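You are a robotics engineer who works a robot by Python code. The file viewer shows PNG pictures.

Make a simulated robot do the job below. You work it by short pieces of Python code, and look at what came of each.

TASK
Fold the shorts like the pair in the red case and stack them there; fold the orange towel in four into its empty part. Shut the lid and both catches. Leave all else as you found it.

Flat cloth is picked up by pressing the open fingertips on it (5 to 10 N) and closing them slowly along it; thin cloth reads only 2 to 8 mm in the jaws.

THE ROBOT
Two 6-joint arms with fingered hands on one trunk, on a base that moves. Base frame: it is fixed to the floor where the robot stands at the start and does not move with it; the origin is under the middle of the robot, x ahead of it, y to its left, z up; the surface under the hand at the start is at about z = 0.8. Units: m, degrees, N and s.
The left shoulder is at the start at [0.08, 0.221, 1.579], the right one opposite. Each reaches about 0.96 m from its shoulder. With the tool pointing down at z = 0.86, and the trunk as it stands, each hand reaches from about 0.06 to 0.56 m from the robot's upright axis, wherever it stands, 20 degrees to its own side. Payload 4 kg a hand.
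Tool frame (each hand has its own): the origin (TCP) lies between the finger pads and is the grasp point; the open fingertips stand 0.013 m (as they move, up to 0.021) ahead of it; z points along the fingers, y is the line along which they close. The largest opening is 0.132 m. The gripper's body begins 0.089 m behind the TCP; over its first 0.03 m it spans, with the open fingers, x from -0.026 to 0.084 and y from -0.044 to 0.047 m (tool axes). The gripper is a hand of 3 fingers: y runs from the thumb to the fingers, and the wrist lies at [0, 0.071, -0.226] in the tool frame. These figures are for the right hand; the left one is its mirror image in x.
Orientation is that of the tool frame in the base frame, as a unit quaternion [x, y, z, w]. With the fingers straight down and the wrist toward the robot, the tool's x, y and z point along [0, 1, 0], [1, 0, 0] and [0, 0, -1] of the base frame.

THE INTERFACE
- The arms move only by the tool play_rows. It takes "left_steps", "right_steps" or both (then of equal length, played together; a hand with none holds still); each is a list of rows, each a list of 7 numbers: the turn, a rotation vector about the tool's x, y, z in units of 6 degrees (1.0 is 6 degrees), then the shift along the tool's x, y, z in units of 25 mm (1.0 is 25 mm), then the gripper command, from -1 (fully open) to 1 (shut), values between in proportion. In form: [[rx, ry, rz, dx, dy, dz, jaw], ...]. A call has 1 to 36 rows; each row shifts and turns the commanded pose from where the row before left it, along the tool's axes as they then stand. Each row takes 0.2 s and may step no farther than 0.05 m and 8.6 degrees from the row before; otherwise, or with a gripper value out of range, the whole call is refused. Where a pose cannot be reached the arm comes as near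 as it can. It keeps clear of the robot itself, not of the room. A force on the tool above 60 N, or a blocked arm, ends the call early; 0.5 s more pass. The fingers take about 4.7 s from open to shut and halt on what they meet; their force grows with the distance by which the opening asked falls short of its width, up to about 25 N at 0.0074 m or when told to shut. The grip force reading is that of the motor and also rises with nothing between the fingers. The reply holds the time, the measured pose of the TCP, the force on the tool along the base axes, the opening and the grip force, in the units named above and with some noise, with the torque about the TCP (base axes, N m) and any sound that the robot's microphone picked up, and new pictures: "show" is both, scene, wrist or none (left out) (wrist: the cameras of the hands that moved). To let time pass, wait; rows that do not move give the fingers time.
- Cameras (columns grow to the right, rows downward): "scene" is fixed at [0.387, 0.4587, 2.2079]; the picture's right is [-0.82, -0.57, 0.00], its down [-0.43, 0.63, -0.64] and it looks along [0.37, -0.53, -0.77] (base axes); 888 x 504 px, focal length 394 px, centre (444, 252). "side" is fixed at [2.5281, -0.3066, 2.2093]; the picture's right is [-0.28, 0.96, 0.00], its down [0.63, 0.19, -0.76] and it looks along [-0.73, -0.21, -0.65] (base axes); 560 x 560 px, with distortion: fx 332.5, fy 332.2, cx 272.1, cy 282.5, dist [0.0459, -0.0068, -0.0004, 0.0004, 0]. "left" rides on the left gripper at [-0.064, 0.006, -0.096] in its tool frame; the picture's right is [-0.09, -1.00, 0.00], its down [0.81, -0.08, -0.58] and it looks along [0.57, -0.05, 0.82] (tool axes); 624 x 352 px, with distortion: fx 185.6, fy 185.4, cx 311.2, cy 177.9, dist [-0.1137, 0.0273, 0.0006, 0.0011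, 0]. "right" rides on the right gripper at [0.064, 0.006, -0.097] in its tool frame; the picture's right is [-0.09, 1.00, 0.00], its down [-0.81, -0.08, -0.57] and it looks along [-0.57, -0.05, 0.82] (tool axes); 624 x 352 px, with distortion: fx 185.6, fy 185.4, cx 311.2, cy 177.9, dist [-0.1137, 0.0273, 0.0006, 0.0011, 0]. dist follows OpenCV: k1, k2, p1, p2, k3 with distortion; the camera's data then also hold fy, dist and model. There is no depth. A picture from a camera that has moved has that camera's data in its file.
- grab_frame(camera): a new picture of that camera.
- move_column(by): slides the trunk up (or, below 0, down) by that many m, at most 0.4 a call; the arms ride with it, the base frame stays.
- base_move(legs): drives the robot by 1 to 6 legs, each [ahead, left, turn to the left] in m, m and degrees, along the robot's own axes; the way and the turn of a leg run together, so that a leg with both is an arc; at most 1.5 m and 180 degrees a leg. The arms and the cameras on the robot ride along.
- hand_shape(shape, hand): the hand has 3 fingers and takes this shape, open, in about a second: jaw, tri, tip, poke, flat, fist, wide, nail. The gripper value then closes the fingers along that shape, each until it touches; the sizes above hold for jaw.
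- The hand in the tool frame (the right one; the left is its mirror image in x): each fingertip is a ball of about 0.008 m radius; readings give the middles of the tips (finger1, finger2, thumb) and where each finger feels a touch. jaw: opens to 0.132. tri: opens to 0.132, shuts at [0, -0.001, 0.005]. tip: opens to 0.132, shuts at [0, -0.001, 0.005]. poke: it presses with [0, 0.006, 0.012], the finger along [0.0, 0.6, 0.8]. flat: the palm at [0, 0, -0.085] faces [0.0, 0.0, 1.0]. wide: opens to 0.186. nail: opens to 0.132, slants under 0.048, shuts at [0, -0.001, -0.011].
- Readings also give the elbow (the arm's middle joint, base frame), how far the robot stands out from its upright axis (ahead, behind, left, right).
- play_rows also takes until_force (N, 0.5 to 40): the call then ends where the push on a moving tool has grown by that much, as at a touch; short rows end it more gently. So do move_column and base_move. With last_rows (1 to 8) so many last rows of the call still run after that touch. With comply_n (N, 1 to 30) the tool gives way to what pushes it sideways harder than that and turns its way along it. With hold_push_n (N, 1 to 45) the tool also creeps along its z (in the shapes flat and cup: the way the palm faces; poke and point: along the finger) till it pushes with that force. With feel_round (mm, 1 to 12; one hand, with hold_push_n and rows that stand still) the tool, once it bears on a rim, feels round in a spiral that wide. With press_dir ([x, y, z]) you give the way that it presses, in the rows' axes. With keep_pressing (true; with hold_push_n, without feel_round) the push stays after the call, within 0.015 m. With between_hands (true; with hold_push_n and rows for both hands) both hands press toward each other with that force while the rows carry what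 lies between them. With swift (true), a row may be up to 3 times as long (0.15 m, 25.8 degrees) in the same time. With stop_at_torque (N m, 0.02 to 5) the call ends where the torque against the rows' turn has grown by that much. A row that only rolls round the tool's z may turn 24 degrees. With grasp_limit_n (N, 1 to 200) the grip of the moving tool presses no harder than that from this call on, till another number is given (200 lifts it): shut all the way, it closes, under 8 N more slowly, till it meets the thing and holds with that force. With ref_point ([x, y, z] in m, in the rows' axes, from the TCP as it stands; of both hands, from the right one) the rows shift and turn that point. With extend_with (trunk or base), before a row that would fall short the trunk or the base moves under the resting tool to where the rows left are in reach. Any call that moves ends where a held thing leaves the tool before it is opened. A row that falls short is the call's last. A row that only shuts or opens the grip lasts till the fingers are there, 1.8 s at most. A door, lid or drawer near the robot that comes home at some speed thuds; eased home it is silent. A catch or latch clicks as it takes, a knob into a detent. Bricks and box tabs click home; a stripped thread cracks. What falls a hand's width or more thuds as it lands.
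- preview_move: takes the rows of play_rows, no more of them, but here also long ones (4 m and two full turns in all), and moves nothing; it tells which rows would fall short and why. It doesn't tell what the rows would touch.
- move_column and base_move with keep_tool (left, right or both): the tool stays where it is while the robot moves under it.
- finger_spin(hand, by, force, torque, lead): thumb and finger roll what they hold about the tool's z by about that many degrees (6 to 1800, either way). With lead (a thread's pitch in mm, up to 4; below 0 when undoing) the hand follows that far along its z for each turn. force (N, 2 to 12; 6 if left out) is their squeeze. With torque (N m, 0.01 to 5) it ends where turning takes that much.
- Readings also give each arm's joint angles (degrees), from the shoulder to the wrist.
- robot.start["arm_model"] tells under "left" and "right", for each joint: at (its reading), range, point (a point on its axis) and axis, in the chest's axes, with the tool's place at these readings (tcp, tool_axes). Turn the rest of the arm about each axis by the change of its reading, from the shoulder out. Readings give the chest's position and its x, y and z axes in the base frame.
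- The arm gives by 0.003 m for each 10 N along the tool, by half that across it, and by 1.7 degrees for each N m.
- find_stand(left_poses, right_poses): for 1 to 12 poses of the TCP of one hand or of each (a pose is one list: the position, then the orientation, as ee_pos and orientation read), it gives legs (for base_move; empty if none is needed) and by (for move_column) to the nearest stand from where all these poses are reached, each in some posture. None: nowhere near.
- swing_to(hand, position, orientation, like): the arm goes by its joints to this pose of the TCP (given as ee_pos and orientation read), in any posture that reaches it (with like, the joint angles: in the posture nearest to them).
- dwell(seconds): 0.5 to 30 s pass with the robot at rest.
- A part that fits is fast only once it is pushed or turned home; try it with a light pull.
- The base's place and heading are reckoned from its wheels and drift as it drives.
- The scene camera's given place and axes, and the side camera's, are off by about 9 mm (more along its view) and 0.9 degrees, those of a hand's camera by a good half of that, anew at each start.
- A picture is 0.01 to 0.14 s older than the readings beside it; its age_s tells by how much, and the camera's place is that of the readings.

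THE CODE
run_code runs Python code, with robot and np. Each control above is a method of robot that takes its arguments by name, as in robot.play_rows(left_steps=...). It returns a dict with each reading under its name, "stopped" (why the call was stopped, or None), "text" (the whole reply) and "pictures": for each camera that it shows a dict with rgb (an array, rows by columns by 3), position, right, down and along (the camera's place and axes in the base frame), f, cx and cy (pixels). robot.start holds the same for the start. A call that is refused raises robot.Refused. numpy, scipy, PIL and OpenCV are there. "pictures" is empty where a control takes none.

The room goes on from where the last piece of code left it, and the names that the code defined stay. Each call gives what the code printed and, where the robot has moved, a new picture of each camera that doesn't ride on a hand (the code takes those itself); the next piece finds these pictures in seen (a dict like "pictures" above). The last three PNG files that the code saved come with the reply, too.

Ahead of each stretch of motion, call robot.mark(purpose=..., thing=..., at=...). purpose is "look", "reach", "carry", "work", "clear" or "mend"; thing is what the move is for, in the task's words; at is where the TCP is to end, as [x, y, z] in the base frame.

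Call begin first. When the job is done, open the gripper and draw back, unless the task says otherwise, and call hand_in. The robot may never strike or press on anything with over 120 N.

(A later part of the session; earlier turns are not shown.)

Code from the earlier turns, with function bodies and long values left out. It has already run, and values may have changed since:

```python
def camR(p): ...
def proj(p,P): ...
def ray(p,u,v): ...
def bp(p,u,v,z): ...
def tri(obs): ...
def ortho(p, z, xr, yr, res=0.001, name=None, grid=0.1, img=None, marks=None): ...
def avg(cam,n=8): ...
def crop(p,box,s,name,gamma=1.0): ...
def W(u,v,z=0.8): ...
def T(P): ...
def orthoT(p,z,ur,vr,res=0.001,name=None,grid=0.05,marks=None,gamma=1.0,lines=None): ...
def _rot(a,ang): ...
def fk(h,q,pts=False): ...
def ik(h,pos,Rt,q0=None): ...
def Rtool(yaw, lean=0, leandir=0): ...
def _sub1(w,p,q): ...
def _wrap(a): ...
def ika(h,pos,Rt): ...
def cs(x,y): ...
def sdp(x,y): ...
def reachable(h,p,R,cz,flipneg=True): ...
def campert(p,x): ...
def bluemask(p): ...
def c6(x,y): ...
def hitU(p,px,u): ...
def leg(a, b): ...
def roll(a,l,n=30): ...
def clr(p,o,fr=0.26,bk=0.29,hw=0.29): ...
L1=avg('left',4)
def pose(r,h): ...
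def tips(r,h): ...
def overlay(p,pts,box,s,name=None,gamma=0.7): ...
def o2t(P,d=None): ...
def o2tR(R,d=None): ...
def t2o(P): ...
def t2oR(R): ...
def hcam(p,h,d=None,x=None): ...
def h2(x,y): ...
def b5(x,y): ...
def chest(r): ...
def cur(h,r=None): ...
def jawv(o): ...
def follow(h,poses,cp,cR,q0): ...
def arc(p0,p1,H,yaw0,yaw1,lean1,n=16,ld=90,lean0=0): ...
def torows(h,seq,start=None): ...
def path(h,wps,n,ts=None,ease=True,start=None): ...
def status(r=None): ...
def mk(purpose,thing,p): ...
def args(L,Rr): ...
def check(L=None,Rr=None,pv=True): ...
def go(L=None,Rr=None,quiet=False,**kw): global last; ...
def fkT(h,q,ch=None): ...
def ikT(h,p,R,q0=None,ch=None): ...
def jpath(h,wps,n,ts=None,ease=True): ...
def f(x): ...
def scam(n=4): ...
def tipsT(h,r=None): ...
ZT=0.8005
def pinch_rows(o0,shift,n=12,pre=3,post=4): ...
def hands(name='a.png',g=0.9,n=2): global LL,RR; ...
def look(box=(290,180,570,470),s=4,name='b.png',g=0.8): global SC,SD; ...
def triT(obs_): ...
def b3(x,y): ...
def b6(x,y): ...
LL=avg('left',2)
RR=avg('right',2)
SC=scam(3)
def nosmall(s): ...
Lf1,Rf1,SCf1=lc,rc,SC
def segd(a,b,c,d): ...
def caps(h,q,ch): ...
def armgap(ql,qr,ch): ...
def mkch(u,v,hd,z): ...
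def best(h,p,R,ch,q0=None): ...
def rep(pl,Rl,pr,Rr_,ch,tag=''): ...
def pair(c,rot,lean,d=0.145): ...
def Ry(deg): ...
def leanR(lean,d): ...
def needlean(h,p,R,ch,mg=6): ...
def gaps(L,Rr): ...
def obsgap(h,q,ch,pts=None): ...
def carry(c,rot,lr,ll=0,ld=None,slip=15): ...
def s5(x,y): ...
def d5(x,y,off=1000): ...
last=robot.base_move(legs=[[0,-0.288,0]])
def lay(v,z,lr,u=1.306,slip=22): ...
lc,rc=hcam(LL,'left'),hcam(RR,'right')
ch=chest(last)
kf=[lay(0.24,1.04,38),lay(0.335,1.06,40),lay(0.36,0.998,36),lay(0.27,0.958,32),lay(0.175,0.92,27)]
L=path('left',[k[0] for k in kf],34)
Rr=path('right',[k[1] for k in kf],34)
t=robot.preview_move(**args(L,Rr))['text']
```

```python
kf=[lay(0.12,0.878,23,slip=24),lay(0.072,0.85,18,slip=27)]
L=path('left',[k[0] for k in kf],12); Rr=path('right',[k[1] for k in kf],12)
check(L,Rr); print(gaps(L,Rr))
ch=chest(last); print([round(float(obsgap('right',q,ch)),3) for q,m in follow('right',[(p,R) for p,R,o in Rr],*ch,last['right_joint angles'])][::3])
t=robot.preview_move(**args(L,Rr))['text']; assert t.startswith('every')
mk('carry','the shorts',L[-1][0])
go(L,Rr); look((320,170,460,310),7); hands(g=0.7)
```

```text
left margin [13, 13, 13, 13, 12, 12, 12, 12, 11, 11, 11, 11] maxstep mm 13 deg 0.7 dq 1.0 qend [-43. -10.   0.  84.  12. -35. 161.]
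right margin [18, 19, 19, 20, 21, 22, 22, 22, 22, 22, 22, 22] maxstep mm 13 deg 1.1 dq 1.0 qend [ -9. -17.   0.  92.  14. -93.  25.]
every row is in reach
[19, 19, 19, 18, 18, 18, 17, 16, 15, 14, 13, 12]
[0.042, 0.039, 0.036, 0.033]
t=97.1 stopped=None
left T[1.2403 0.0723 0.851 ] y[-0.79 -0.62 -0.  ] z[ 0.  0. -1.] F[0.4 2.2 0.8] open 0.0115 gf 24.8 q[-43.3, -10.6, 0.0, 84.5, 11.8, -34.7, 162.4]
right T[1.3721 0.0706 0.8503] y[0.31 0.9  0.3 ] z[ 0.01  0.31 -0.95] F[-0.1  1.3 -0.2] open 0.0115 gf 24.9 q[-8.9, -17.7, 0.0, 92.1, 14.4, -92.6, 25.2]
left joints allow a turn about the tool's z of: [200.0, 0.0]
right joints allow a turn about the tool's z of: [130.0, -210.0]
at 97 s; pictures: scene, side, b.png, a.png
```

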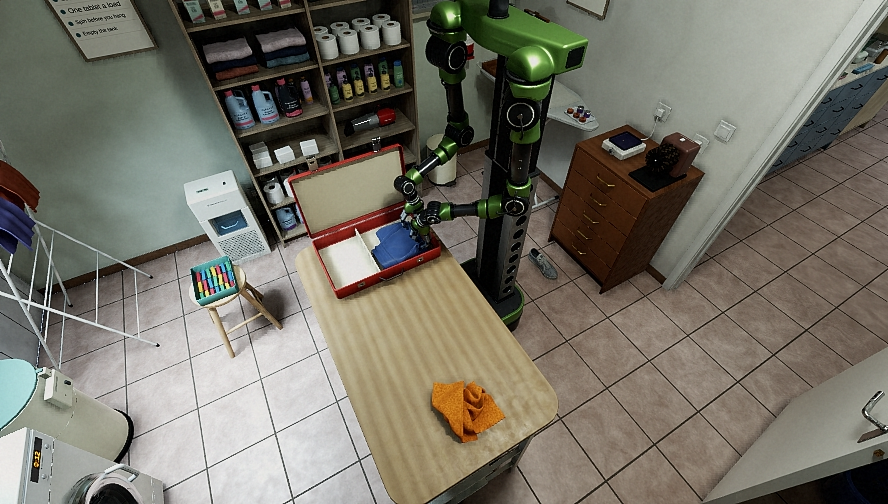

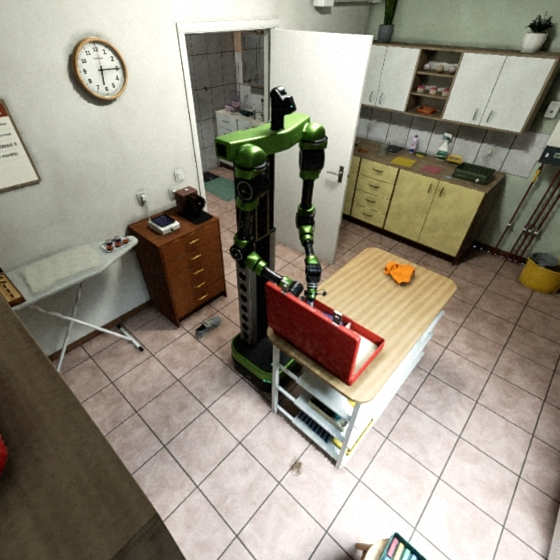

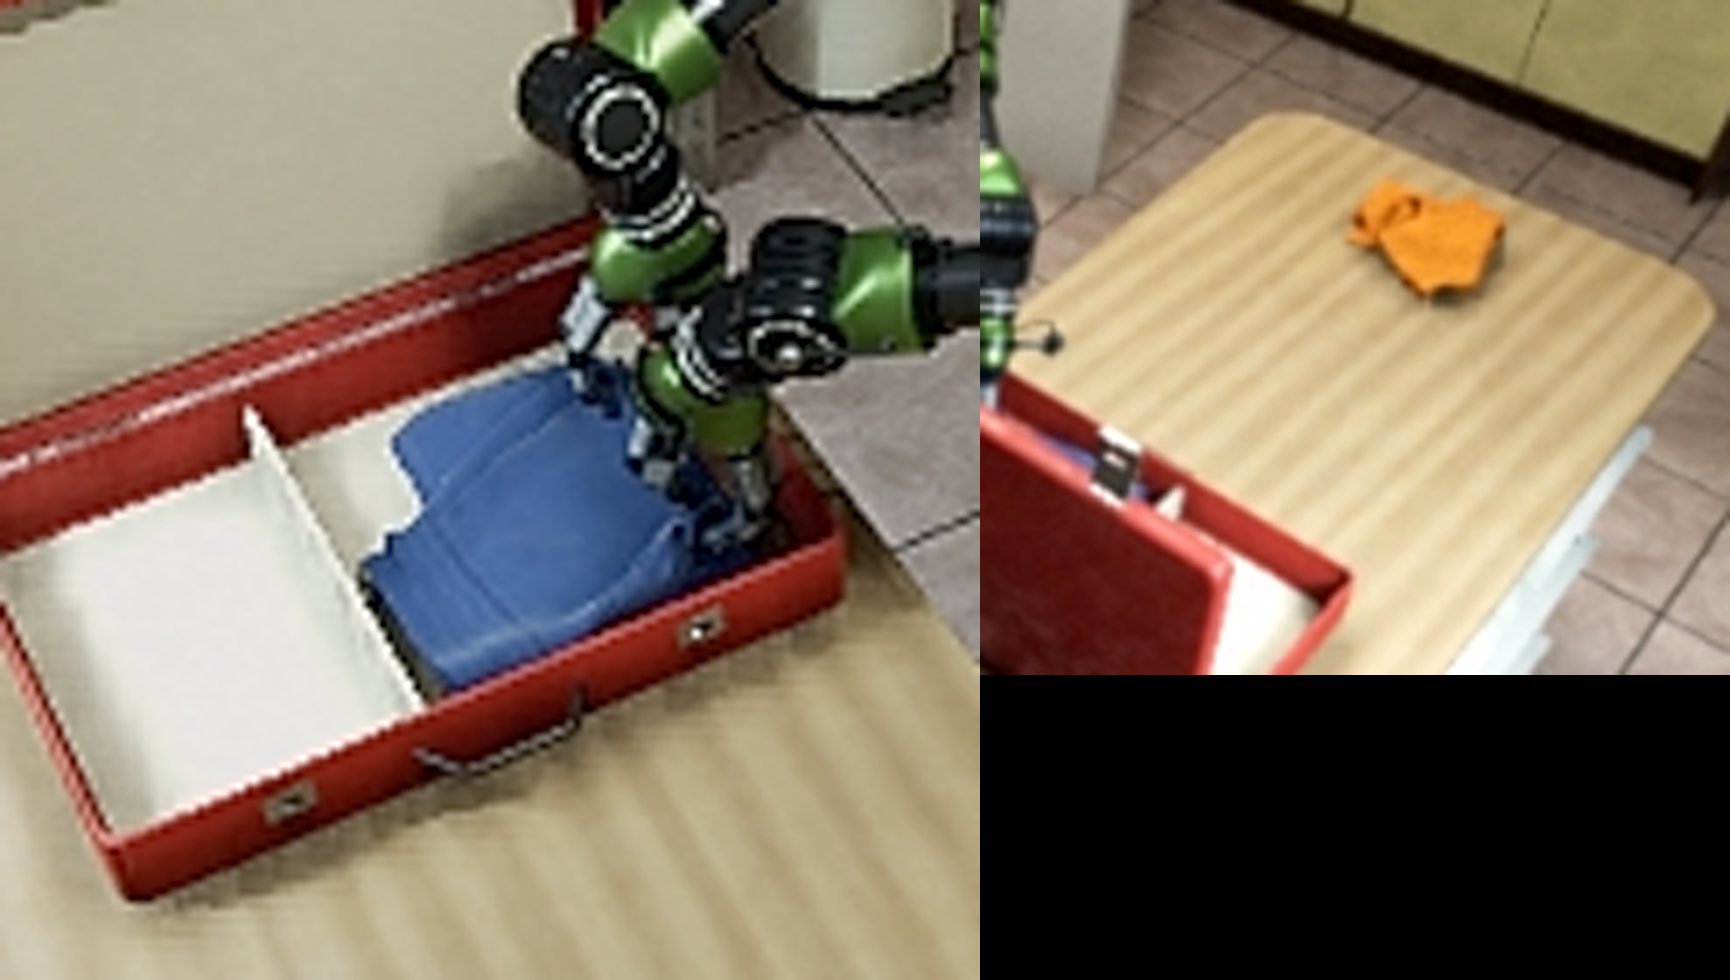

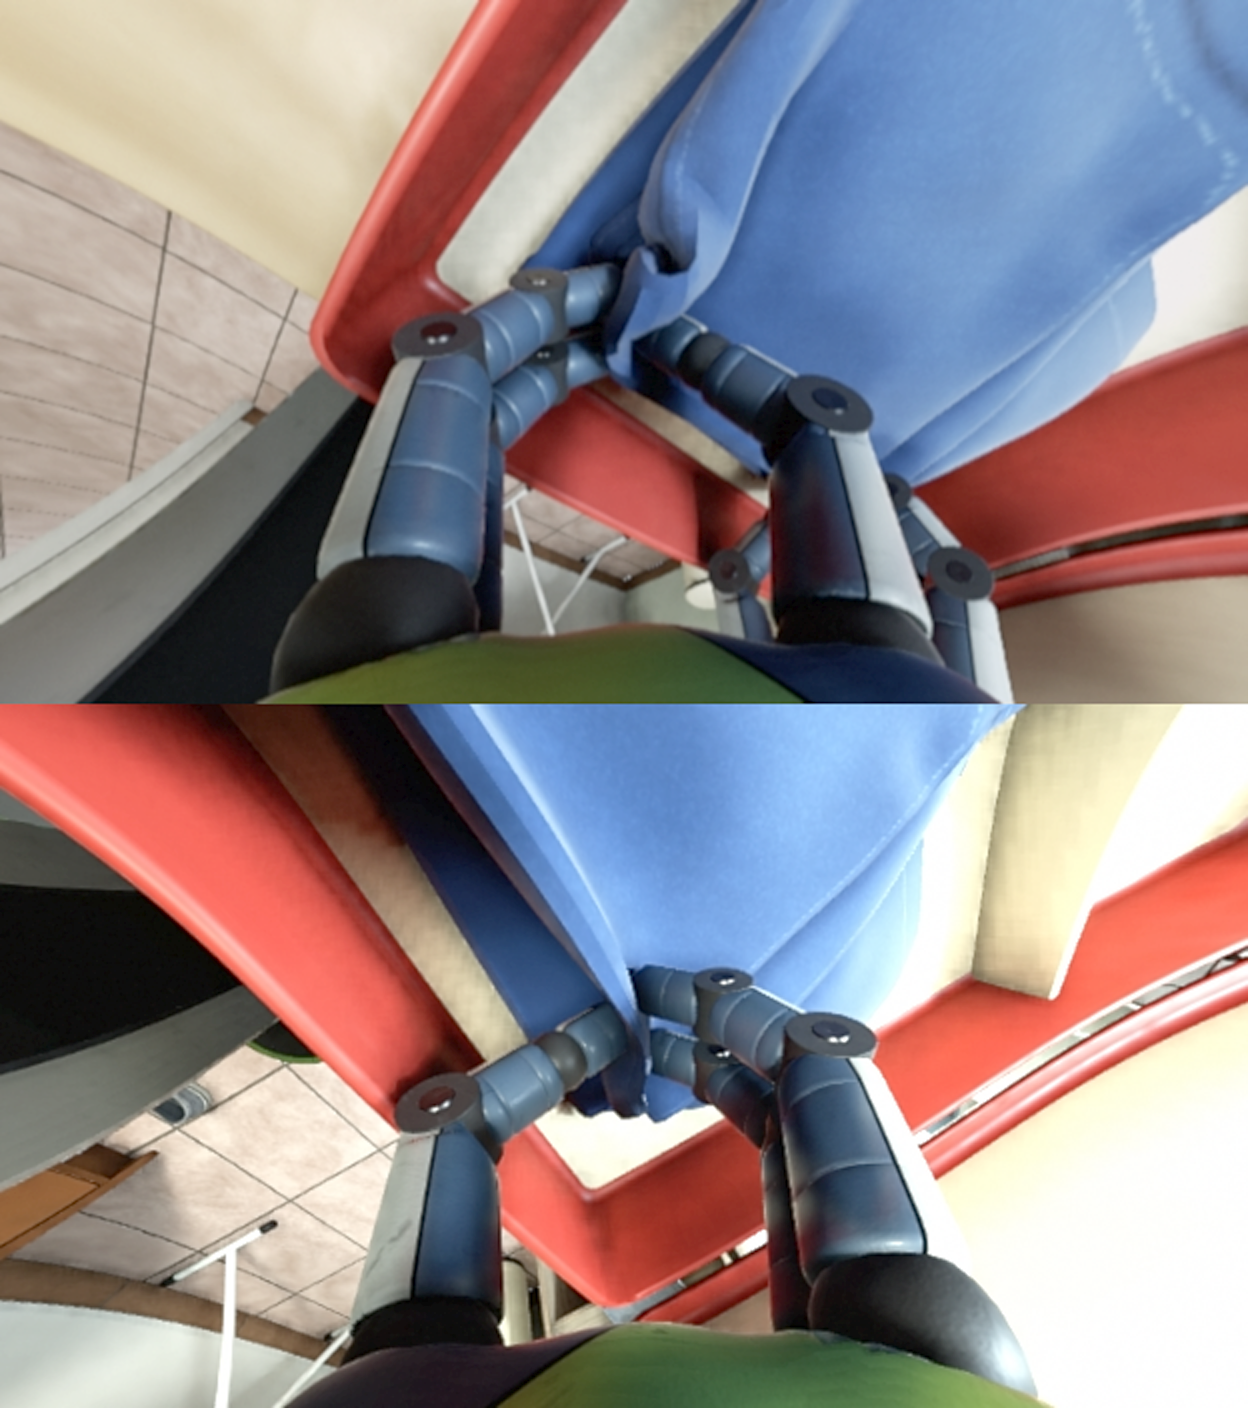

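```python
pl,Rl=cur('left'); pr,Rr_=cur('right'); ts=[0.2,0.5,1.0]
L=nosmall(path('left',[(pl+[0,-0.002,0.002],None,0.02),(pl+[-0.003,-0.004,0.03],None,0.04),((1.16,0.1,0.96),Rtool(195,10,90),0.06)],16,ts=ts,ease=False))
Rr=nosmall(path('right',[(pr+[0,-0.002,0.002],None,0.02),(pr+[0,-0.002,0.03],leanR(22,88)@Rtool(72),0.04),((1.35,0.12,0.97),leanR(30,90)@Rtool(45),0.06)],16,ts=ts,ease=False))
check(L,Rr); print(gaps(L,Rr))
ch=chest(last); print([round(float(obsgap('right',q,ch)),3) for q,m in follow('right',[(p,R) for p,R,o in Rr],*ch,last['right_joint angles'])][::3])
t=robot.preview_move(**args(L,Rr))['text']; assert t.startswith('every')
mk('clear','the shorts',L[-1][0])
go(L,Rr); look((320,170,460,310),7); hands(g=0.8)
```

```text
left margin [10, 10, 10, 10, 9, 9, 9, 9, 13, 18, 24, 30, 37, 42, 40, 37] maxstep mm 20 deg 3.1 dq 7.0 qend [-24. -20.   0. 110.  32. -59. 115.]
right margin [22, 22, 22, 23, 23, 23, 23, 22, 23, 24, 25, 25, 26, 27, 27, 28] maxstep mm 18 deg 3.5 dq 3.0 qend [ -7. -23.   0. 114.  27. -87.  46.]
every row is in reach
[12, 12, 12, 13, 14, 14, 16, 17, 18, 21, 26, 34, 44, 56, 69, 84]
[0.033, 0.034, 0.036, 0.03, 0.03, 0.038]
t=101.4 stopped=None
left T[1.1602 0.1001 0.9597] y[-0.97 -0.25 -0.04] z[-0.    0.17 -0.98] F[0.6 0.2 0.1] open 0.0598 gf 0.0 q[-25.0, -20.0, 0.0, 109.8, 32.0, -58.6, 115.5]
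right T[1.3498 0.1197 0.9701] y[0.71 0.61 0.35] z[-0.    0.5  -0.87] F[-0.2  0.1 -1.6] open 0.0598 gf 0.0 q[-7.2, -23.8, 0.0, 114.4, 27.0, -87.1, 46.0]
left joints allow a turn about the tool's z of: [90.0, -30.0]
right joints allow a turn about the tool's z of: [90.0, -240.0]
at 101 s; pictures: scene, side, b.png, a.png
```

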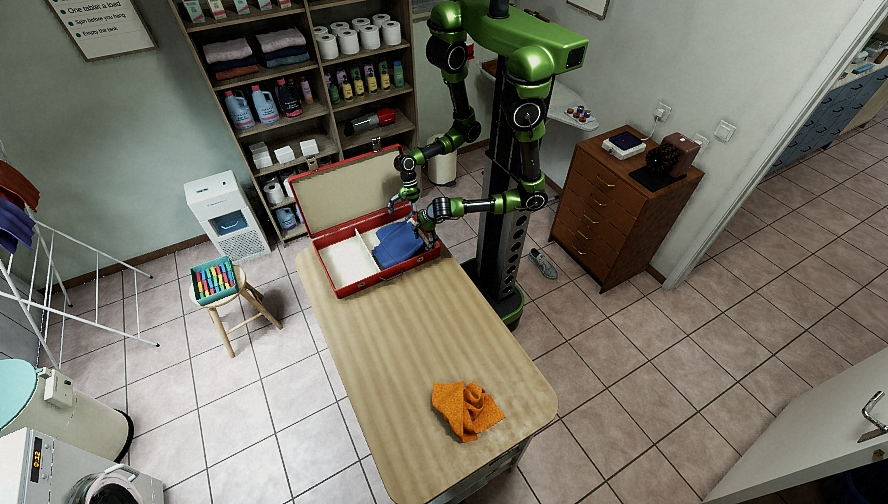

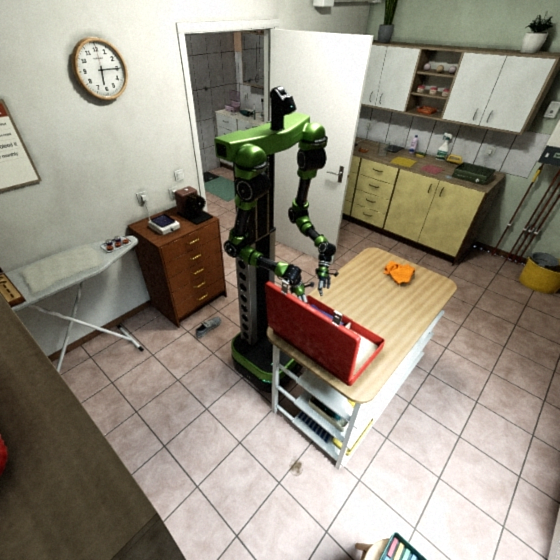

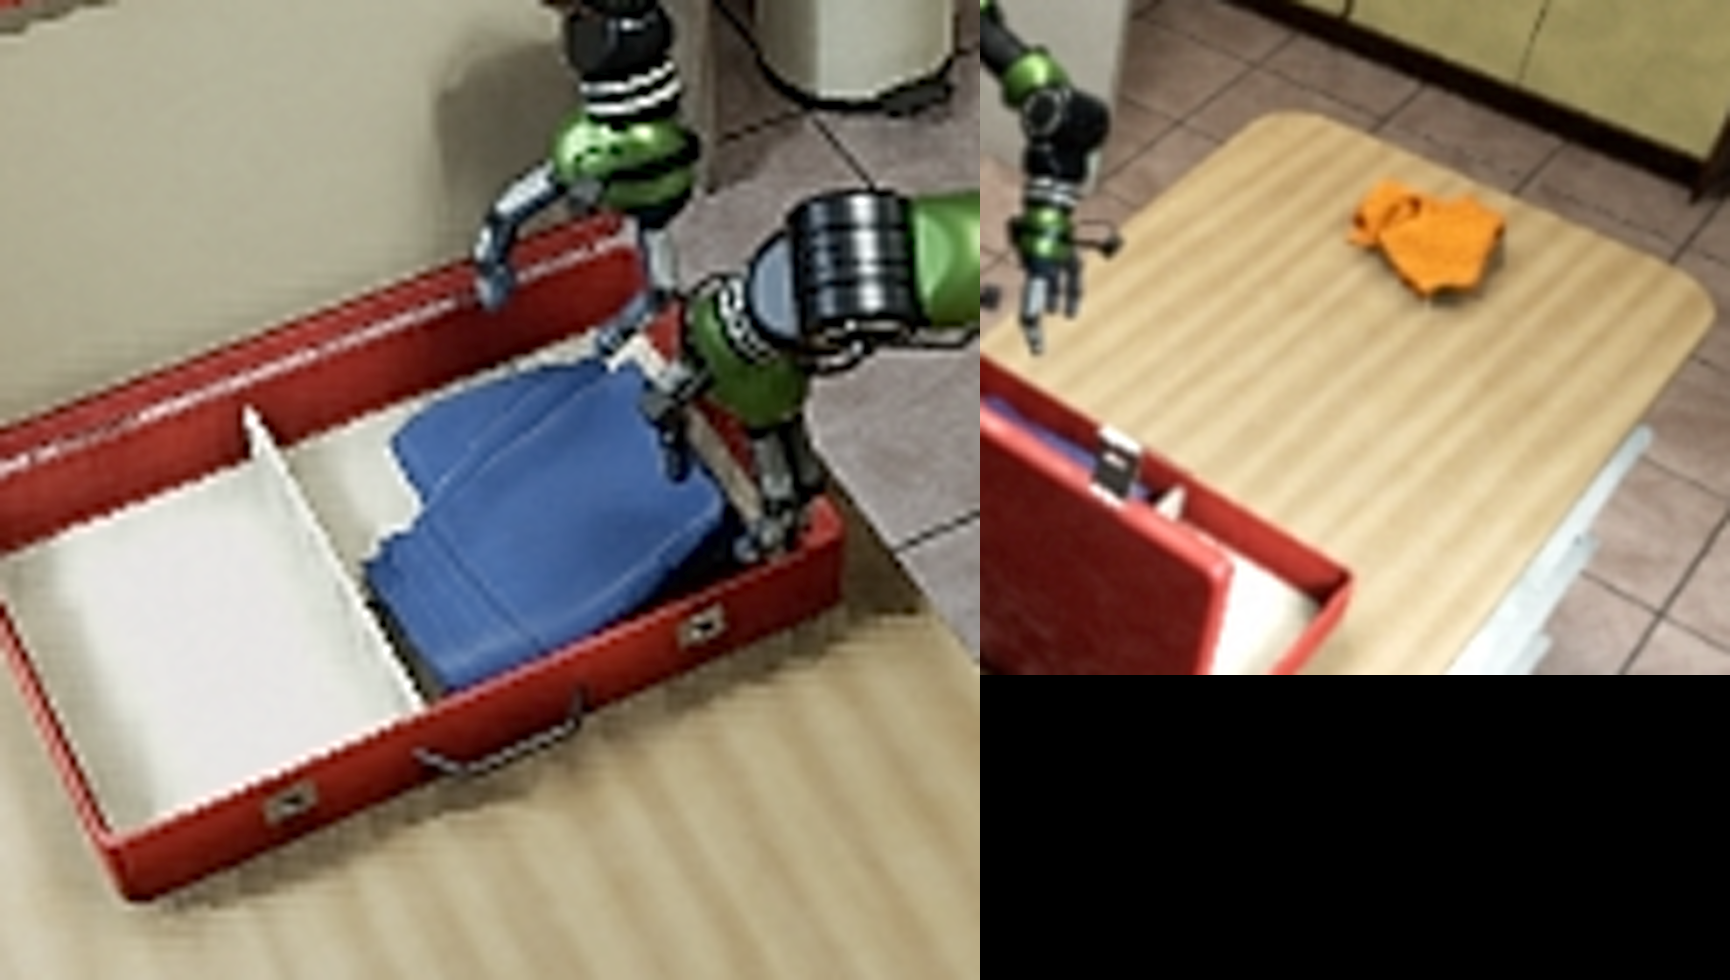

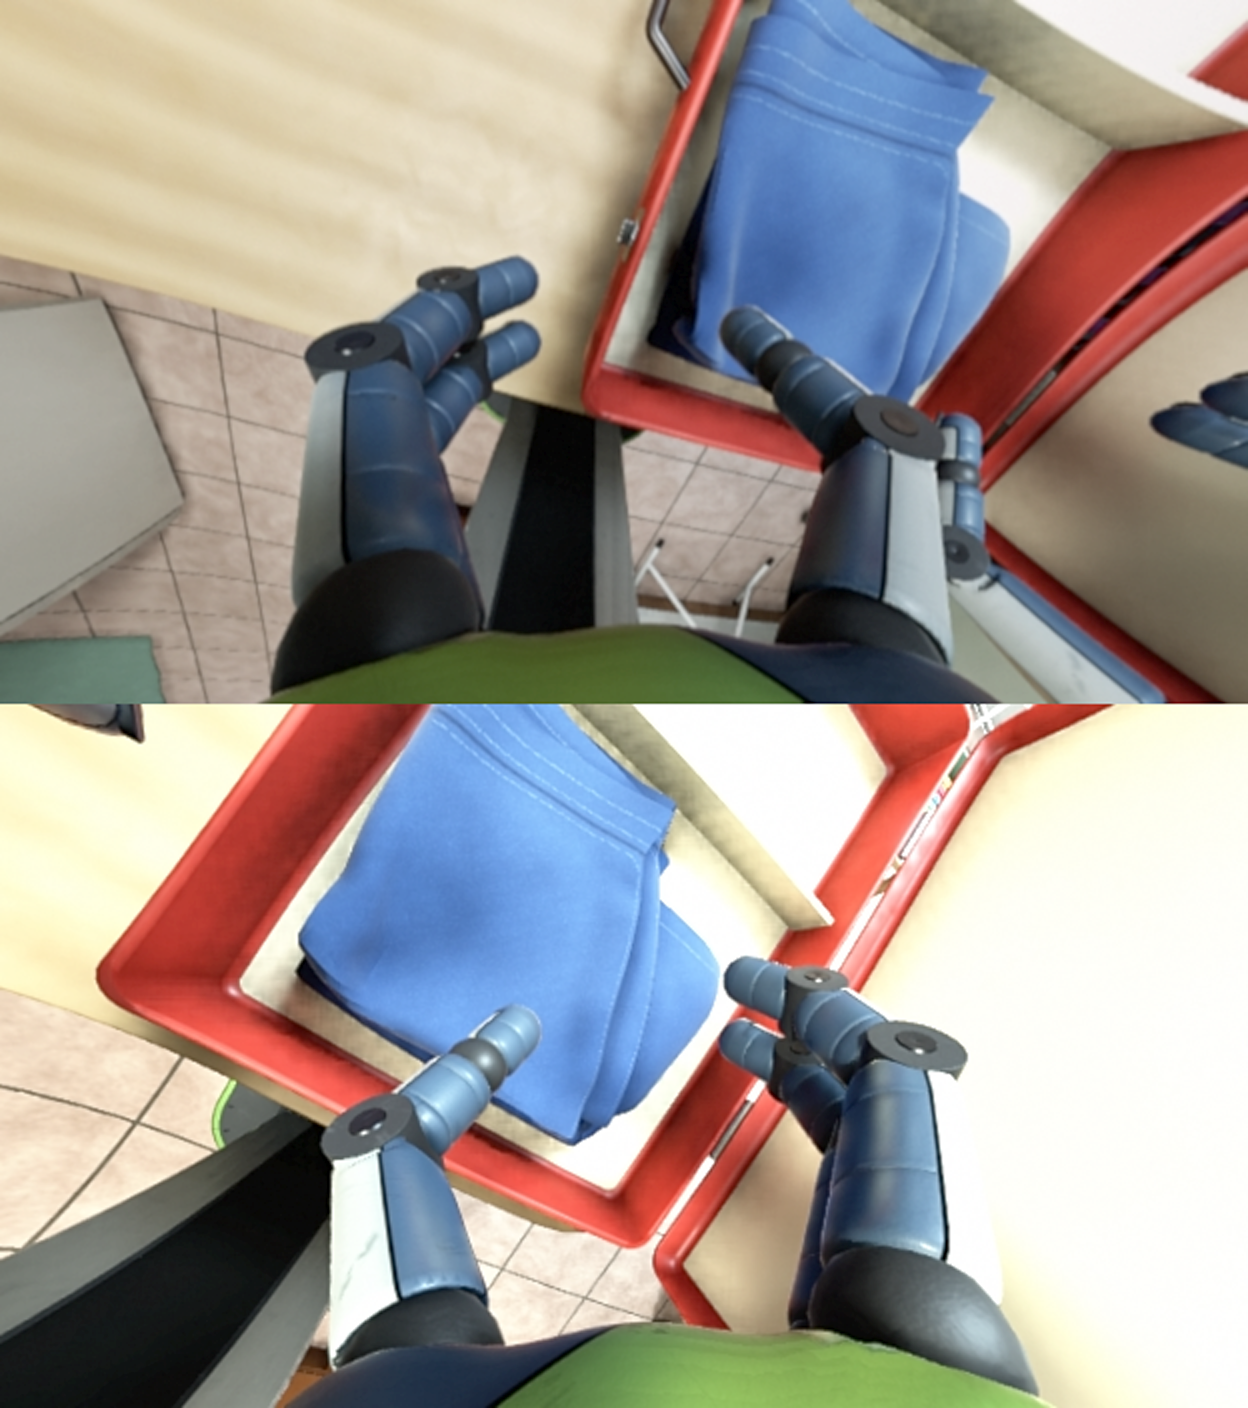

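```python
lc,rc=hcam(LL,'left'),hcam(RR,'right'); Ls,Rs_=lc,rc
def s7(x,y): return (320+x/7-.43,170+y/7-.43)
print('fold corner',triT([(rc,*h2(301,938)),(SC,*s7(722,512))]),'waist top',triT([(lc,*h2(993,96)),(SC,*s7(384,538))]),'waist under',triT([(lc,*h2(987,72)),(rc,*h2(676,803))]),'band',triT([(lc,*h2(954,150)),(rc,*h2(648,850))]))
orthoT(rc,0.835,(1.15,1.52),(-0.03,0.35),0.0005,'c.png')
mk('reach','the orange towel',(0.53,0.085,0.96))
last=robot.base_move(legs=[[0,0.63,0]]); status(); print(chest(last)[0]); look((400,330,560,470),6); hands(g=0.9,n=3)
```

```text
fold corner (array([1.2212, 0.0739, 0.8719]), array([0.0044, 0.0044])) waist top (array([1.3273, 0.2625, 0.8499]), array([0.0014, 0.0014])) waist under (array([1.3343, 0.2843, 0.8251]), array([0.0004, 0.0004])) band (array([1.3367, 0.2395, 0.8334]), array([0.0004, 0.0004]))
t=105.3 stopped=None
left T[0.5326 0.079  0.9593] y[-0.96 -0.27 -0.04] z[-0.    0.17 -0.98] F[-1.   1.2 -0.1] open 0.0598 gf 0.1 q[-24.9, -19.9, 0.0, 109.7, 32.0, -58.5, 115.4]
right T[0.7219 0.1015 0.9697] y[0.7  0.62 0.35] z[-0.01  0.5  -0.87] F[-0.6  0.8 -1.1] open 0.0598 gf 0.1 q[-7.1, -23.7, 0.0, 114.3, 27.0, -87.1, 45.9]

[ 0.59541488 -0.27988152  1.5834    ]
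at 105 s; pictures: scene, side, c.png, b.png, a.png
```

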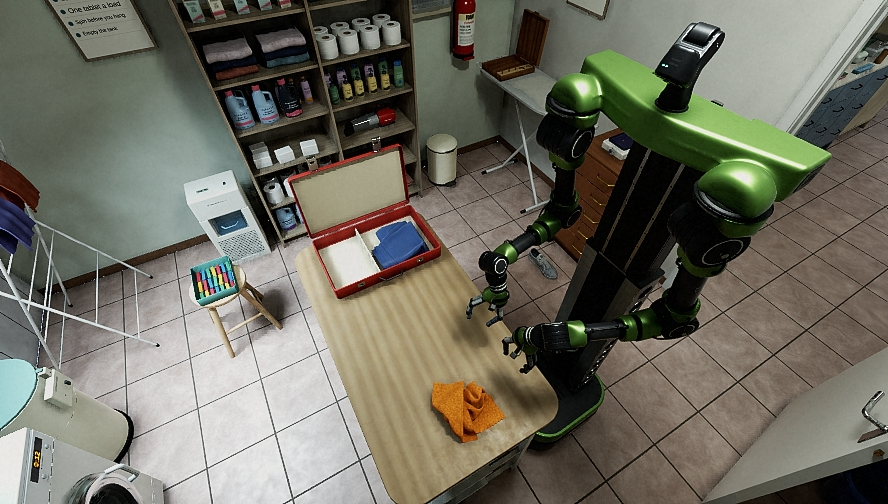

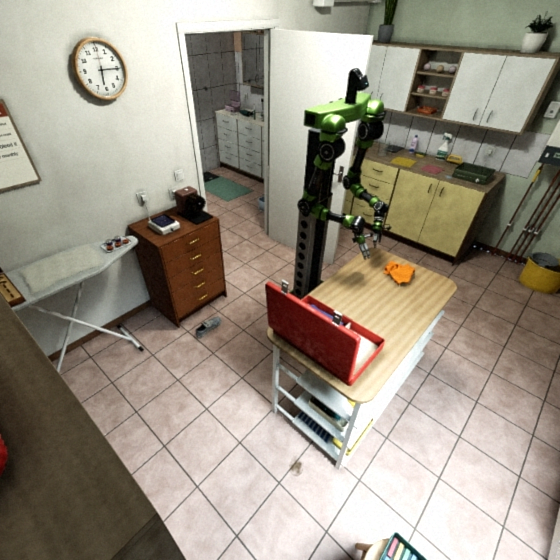

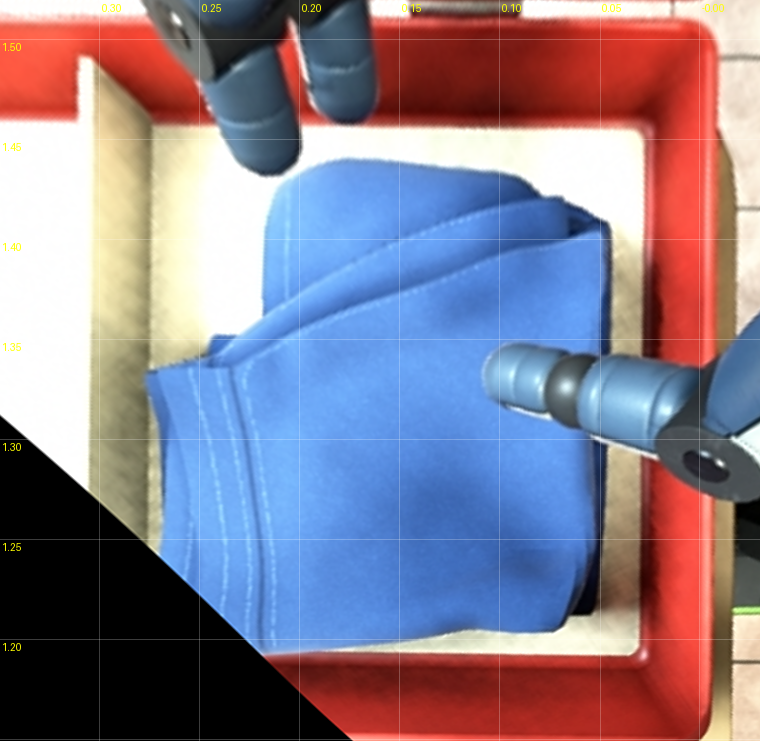

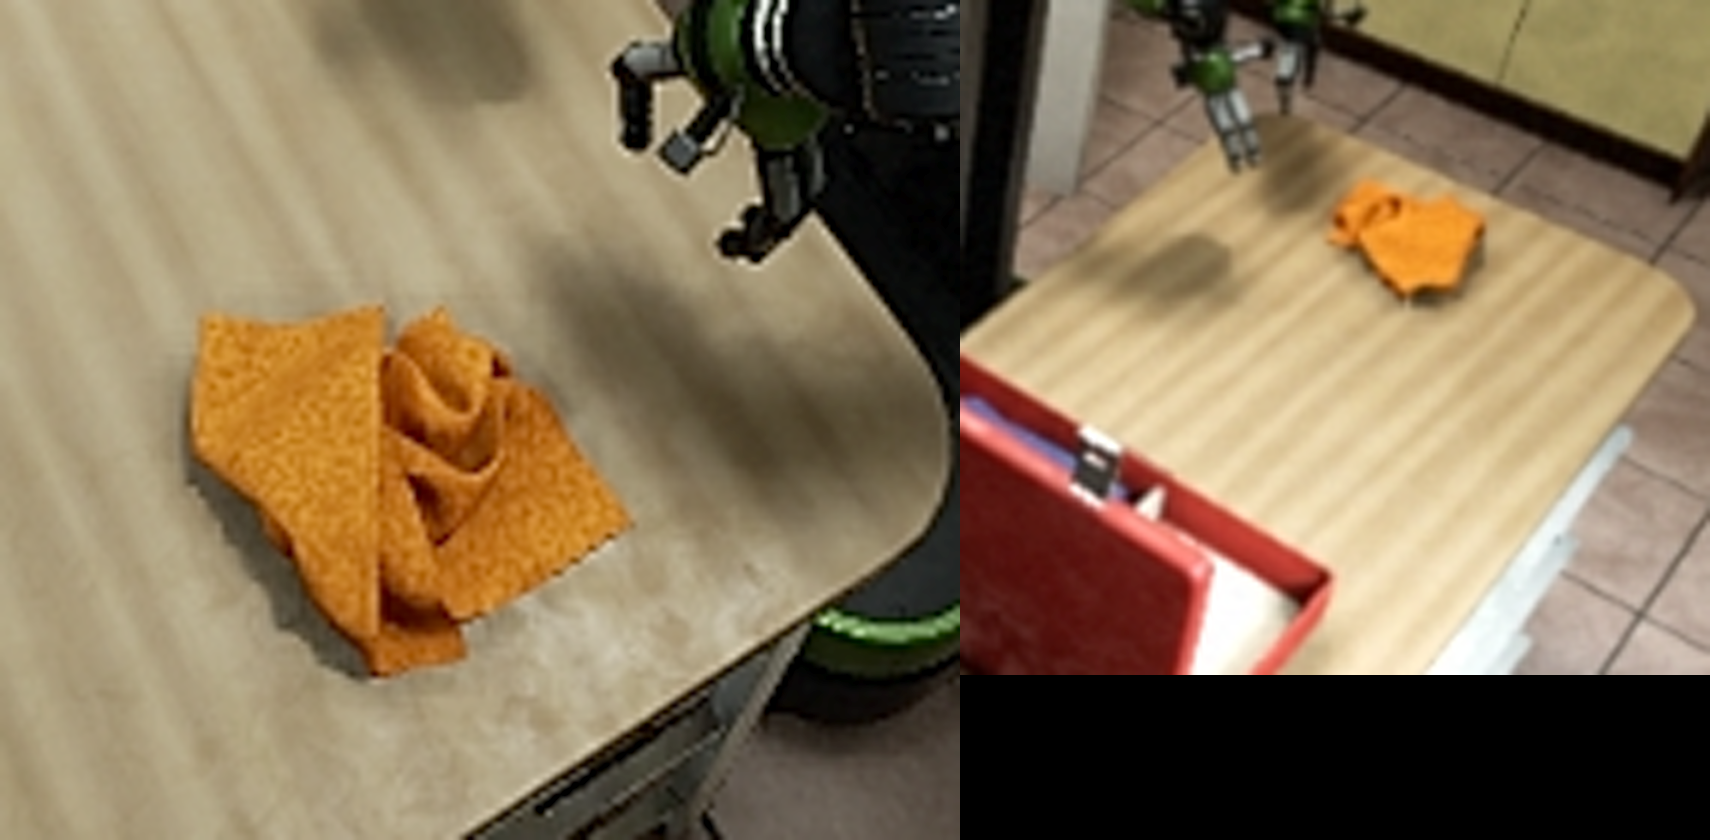

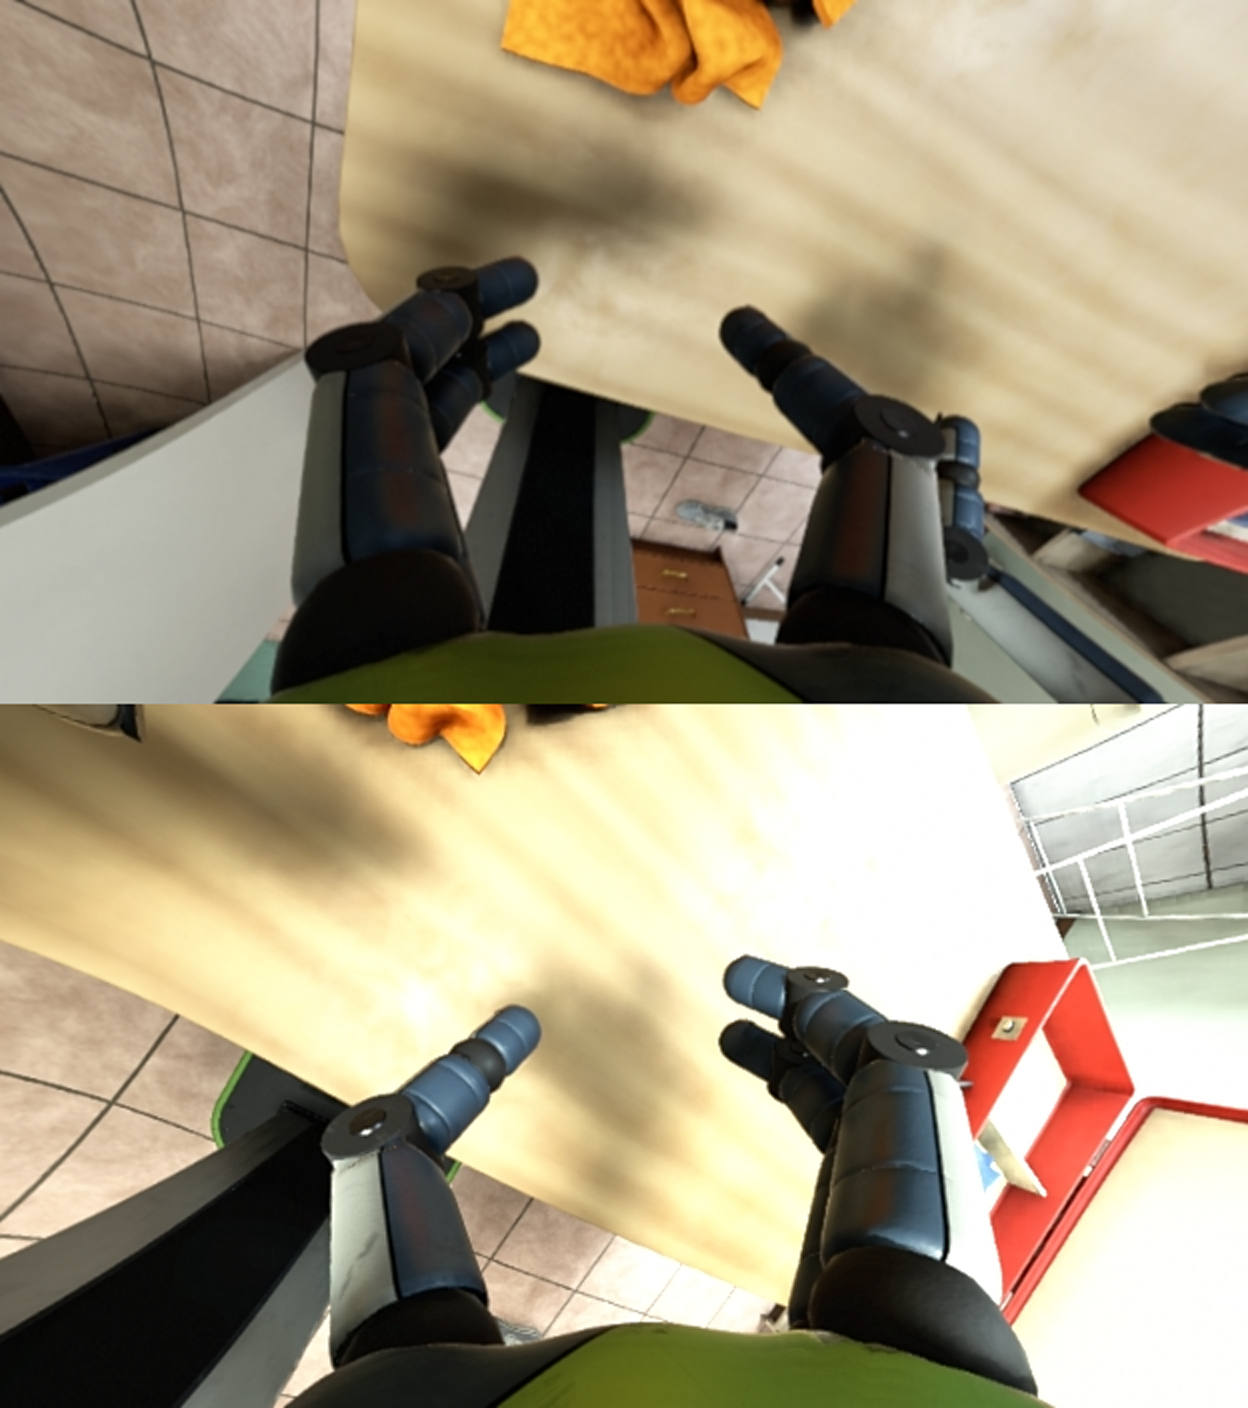

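```python
lc,rc=hcam(LL,'left'),hcam(RR,'right'); Lt1,Rt1=lc,rc
def t6(x,y): return (400+x/6-.42,330+y/6-.42)
print('K',T(bp(lc,*h2(503,47),ZT+.003)),T(bp(SC,*t6(635,524),ZT+.003)))
print('M',triT([(lc,*h2(759,108)),(rc,*h2(479,773))]),T(bp(SC,*t6(442,308),0.81)))
print('N',triT([(lc,*h2(831,27)),(SC,*t6(383,306))]))
print('case corner',T(bp(lc,*h2(1080,492),0.805)))
crop(LL,(235,0,445,70),6,'a.png',1.3)
crop(Lf1,(40,0,250,70),6,'b.png',1.2)
crop(L1,(140,0,410,115),5,'c.png',1.0)
```

```text
K [0.43072268 0.17061034 0.8035    ] [0.4262986  0.17392295 0.8035    ]
M (array([0.5899, 0.1999, 0.7972]), array([0.0007, 0.0007])) [0.58696324 0.20263681 0.81      ]
N (array([0.5977, 0.239 , 0.834 ]), array([0.0005, 0.0005]))
case corner [1.16317163 0.01877582 0.805     ]
at 105 s; pictures: a.png, b.png, c.png
```

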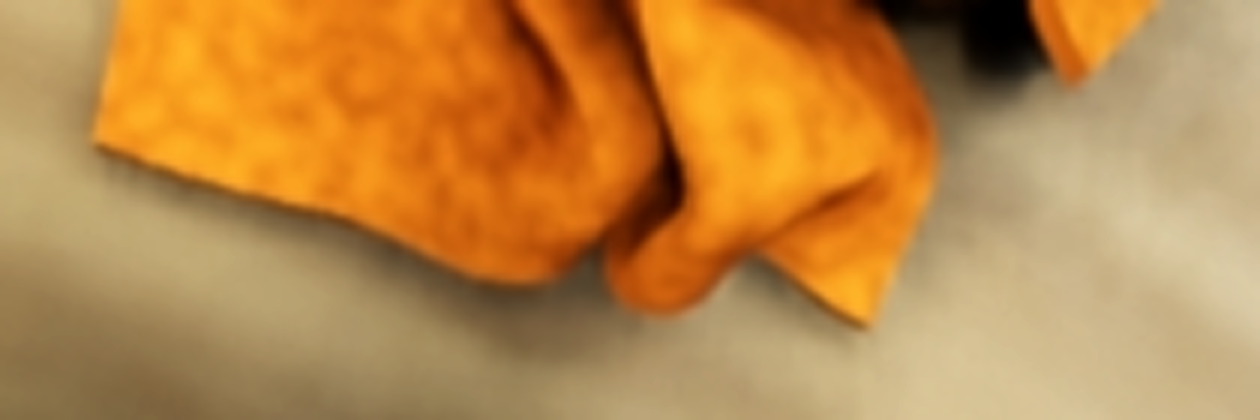

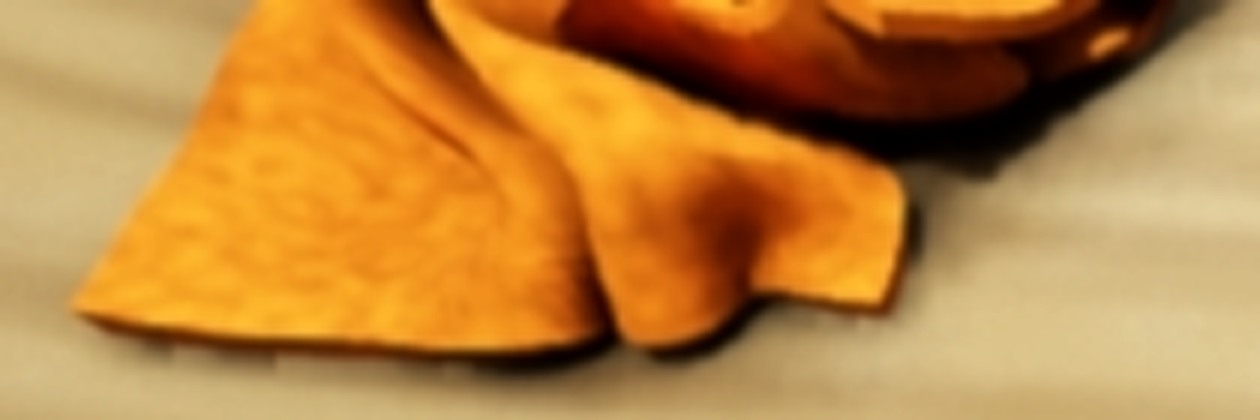

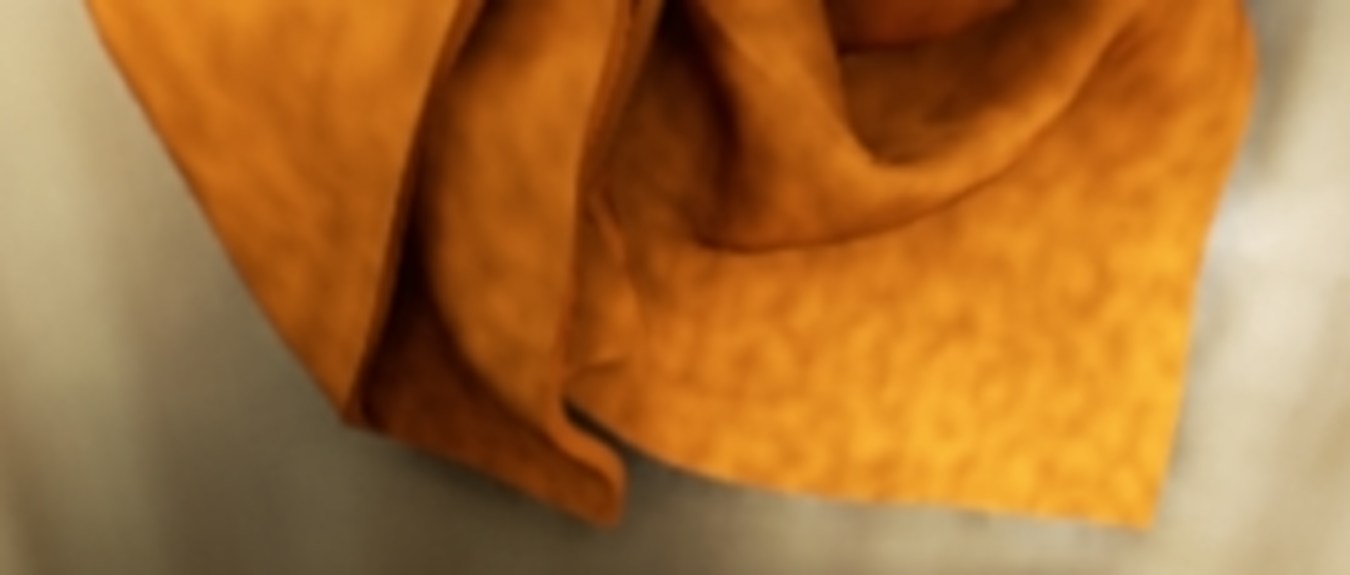

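```python
OP=0.045
pL=np.array([0.467,0.192,0.885]); pR=np.array([0.59,0.215,0.885])
for yl,yr in ((180,0),(195,-15),(200,0),(180,30),(200,30)): rep(pL-[0,0,.068],Rtool(yl),pR-[0,0,.068],Rtool(yr),chest(last),str((yl,yr)))
L=path('left',[(pL-[0.008,0,0],Rtool(182),OP)],12); Rr=path('right',[(pR+[0.01,0,0],Rtool(0),OP)],12)
check(L,Rr); print(gaps(L,Rr))
mk('reach','the orange towel',pL)
go(L,Rr); hands(g=1.0,n=3)
```

```text
(180, 0) 47 41 0.026 [ -6.  12.   0.  52.  44. -68.  75.] [-18.  18.   0.  43.  47. -56.  85.]
(195, -15) 55 47 0.028 [ -7.   8.   0.  57.  45. -59.  87.] [-19.  15.   0.  49.  45. -47.  99.]
(200, 0) 56 41 0.026 [ -7.   7.   0.  58.  45. -56.  92.] [-18.  18.   0.  43.  47. -56.  85.]
(180, 30) 47 20 0.027 [ -6.  12.   0.  52.  44. -68.  75.] [-17.  31.   0.  22.  43. -68.  58.]
(200, 30) 56 20 0.028 [ -7.   7.   0.  58.  45. -56.  92.] [-17.  31.   0.  22.  43. -68.  58.]
left margin [39, 41, 43, 46, 46, 44, 42, 40, 39, 38, 37, 36] maxstep mm 16 deg 1.8 dq 4.0 qend [ -5.   6.   0.  73.  41. -79.  86.]
right margin [28, 29, 30, 31, 32, 34, 36, 39, 41, 43, 45, 47] maxstep mm 20 deg 5.8 dq 6.0 qend [-17.  11.   0.  67.  41. -68.  97.]
every row is in reach
[83, 83, 83, 77, 70, 63, 57, 52, 48, 46, 44, 44]
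t=108.3 stopped=None
left T[0.4576 0.1924 0.8847] y[-1.   -0.03  0.  ] z[-0. -0. -1.] F[0.1 0.  0.2] open 0.0451 gf 0.1 q[-5.3, 5.0, 0.0, 74.1, 40.7, -78.6, 86.5]
right T[0.5985 0.2151 0.8851] y[ 1.  0. -0.] z[-0. -0. -1.] F[ 0.2 -0.2  0.4] open 0.0465 gf 0.0 q[-16.6, 9.9, 0.0, 68.0, 40.8, -68.6, 96.7]
left joints allow a turn about the tool's z of: [280.0, -70.0]
right joints allow a turn about the tool's z of: [50.0, -290.0]
at 108 s; pictures: scene, side, a.png
```

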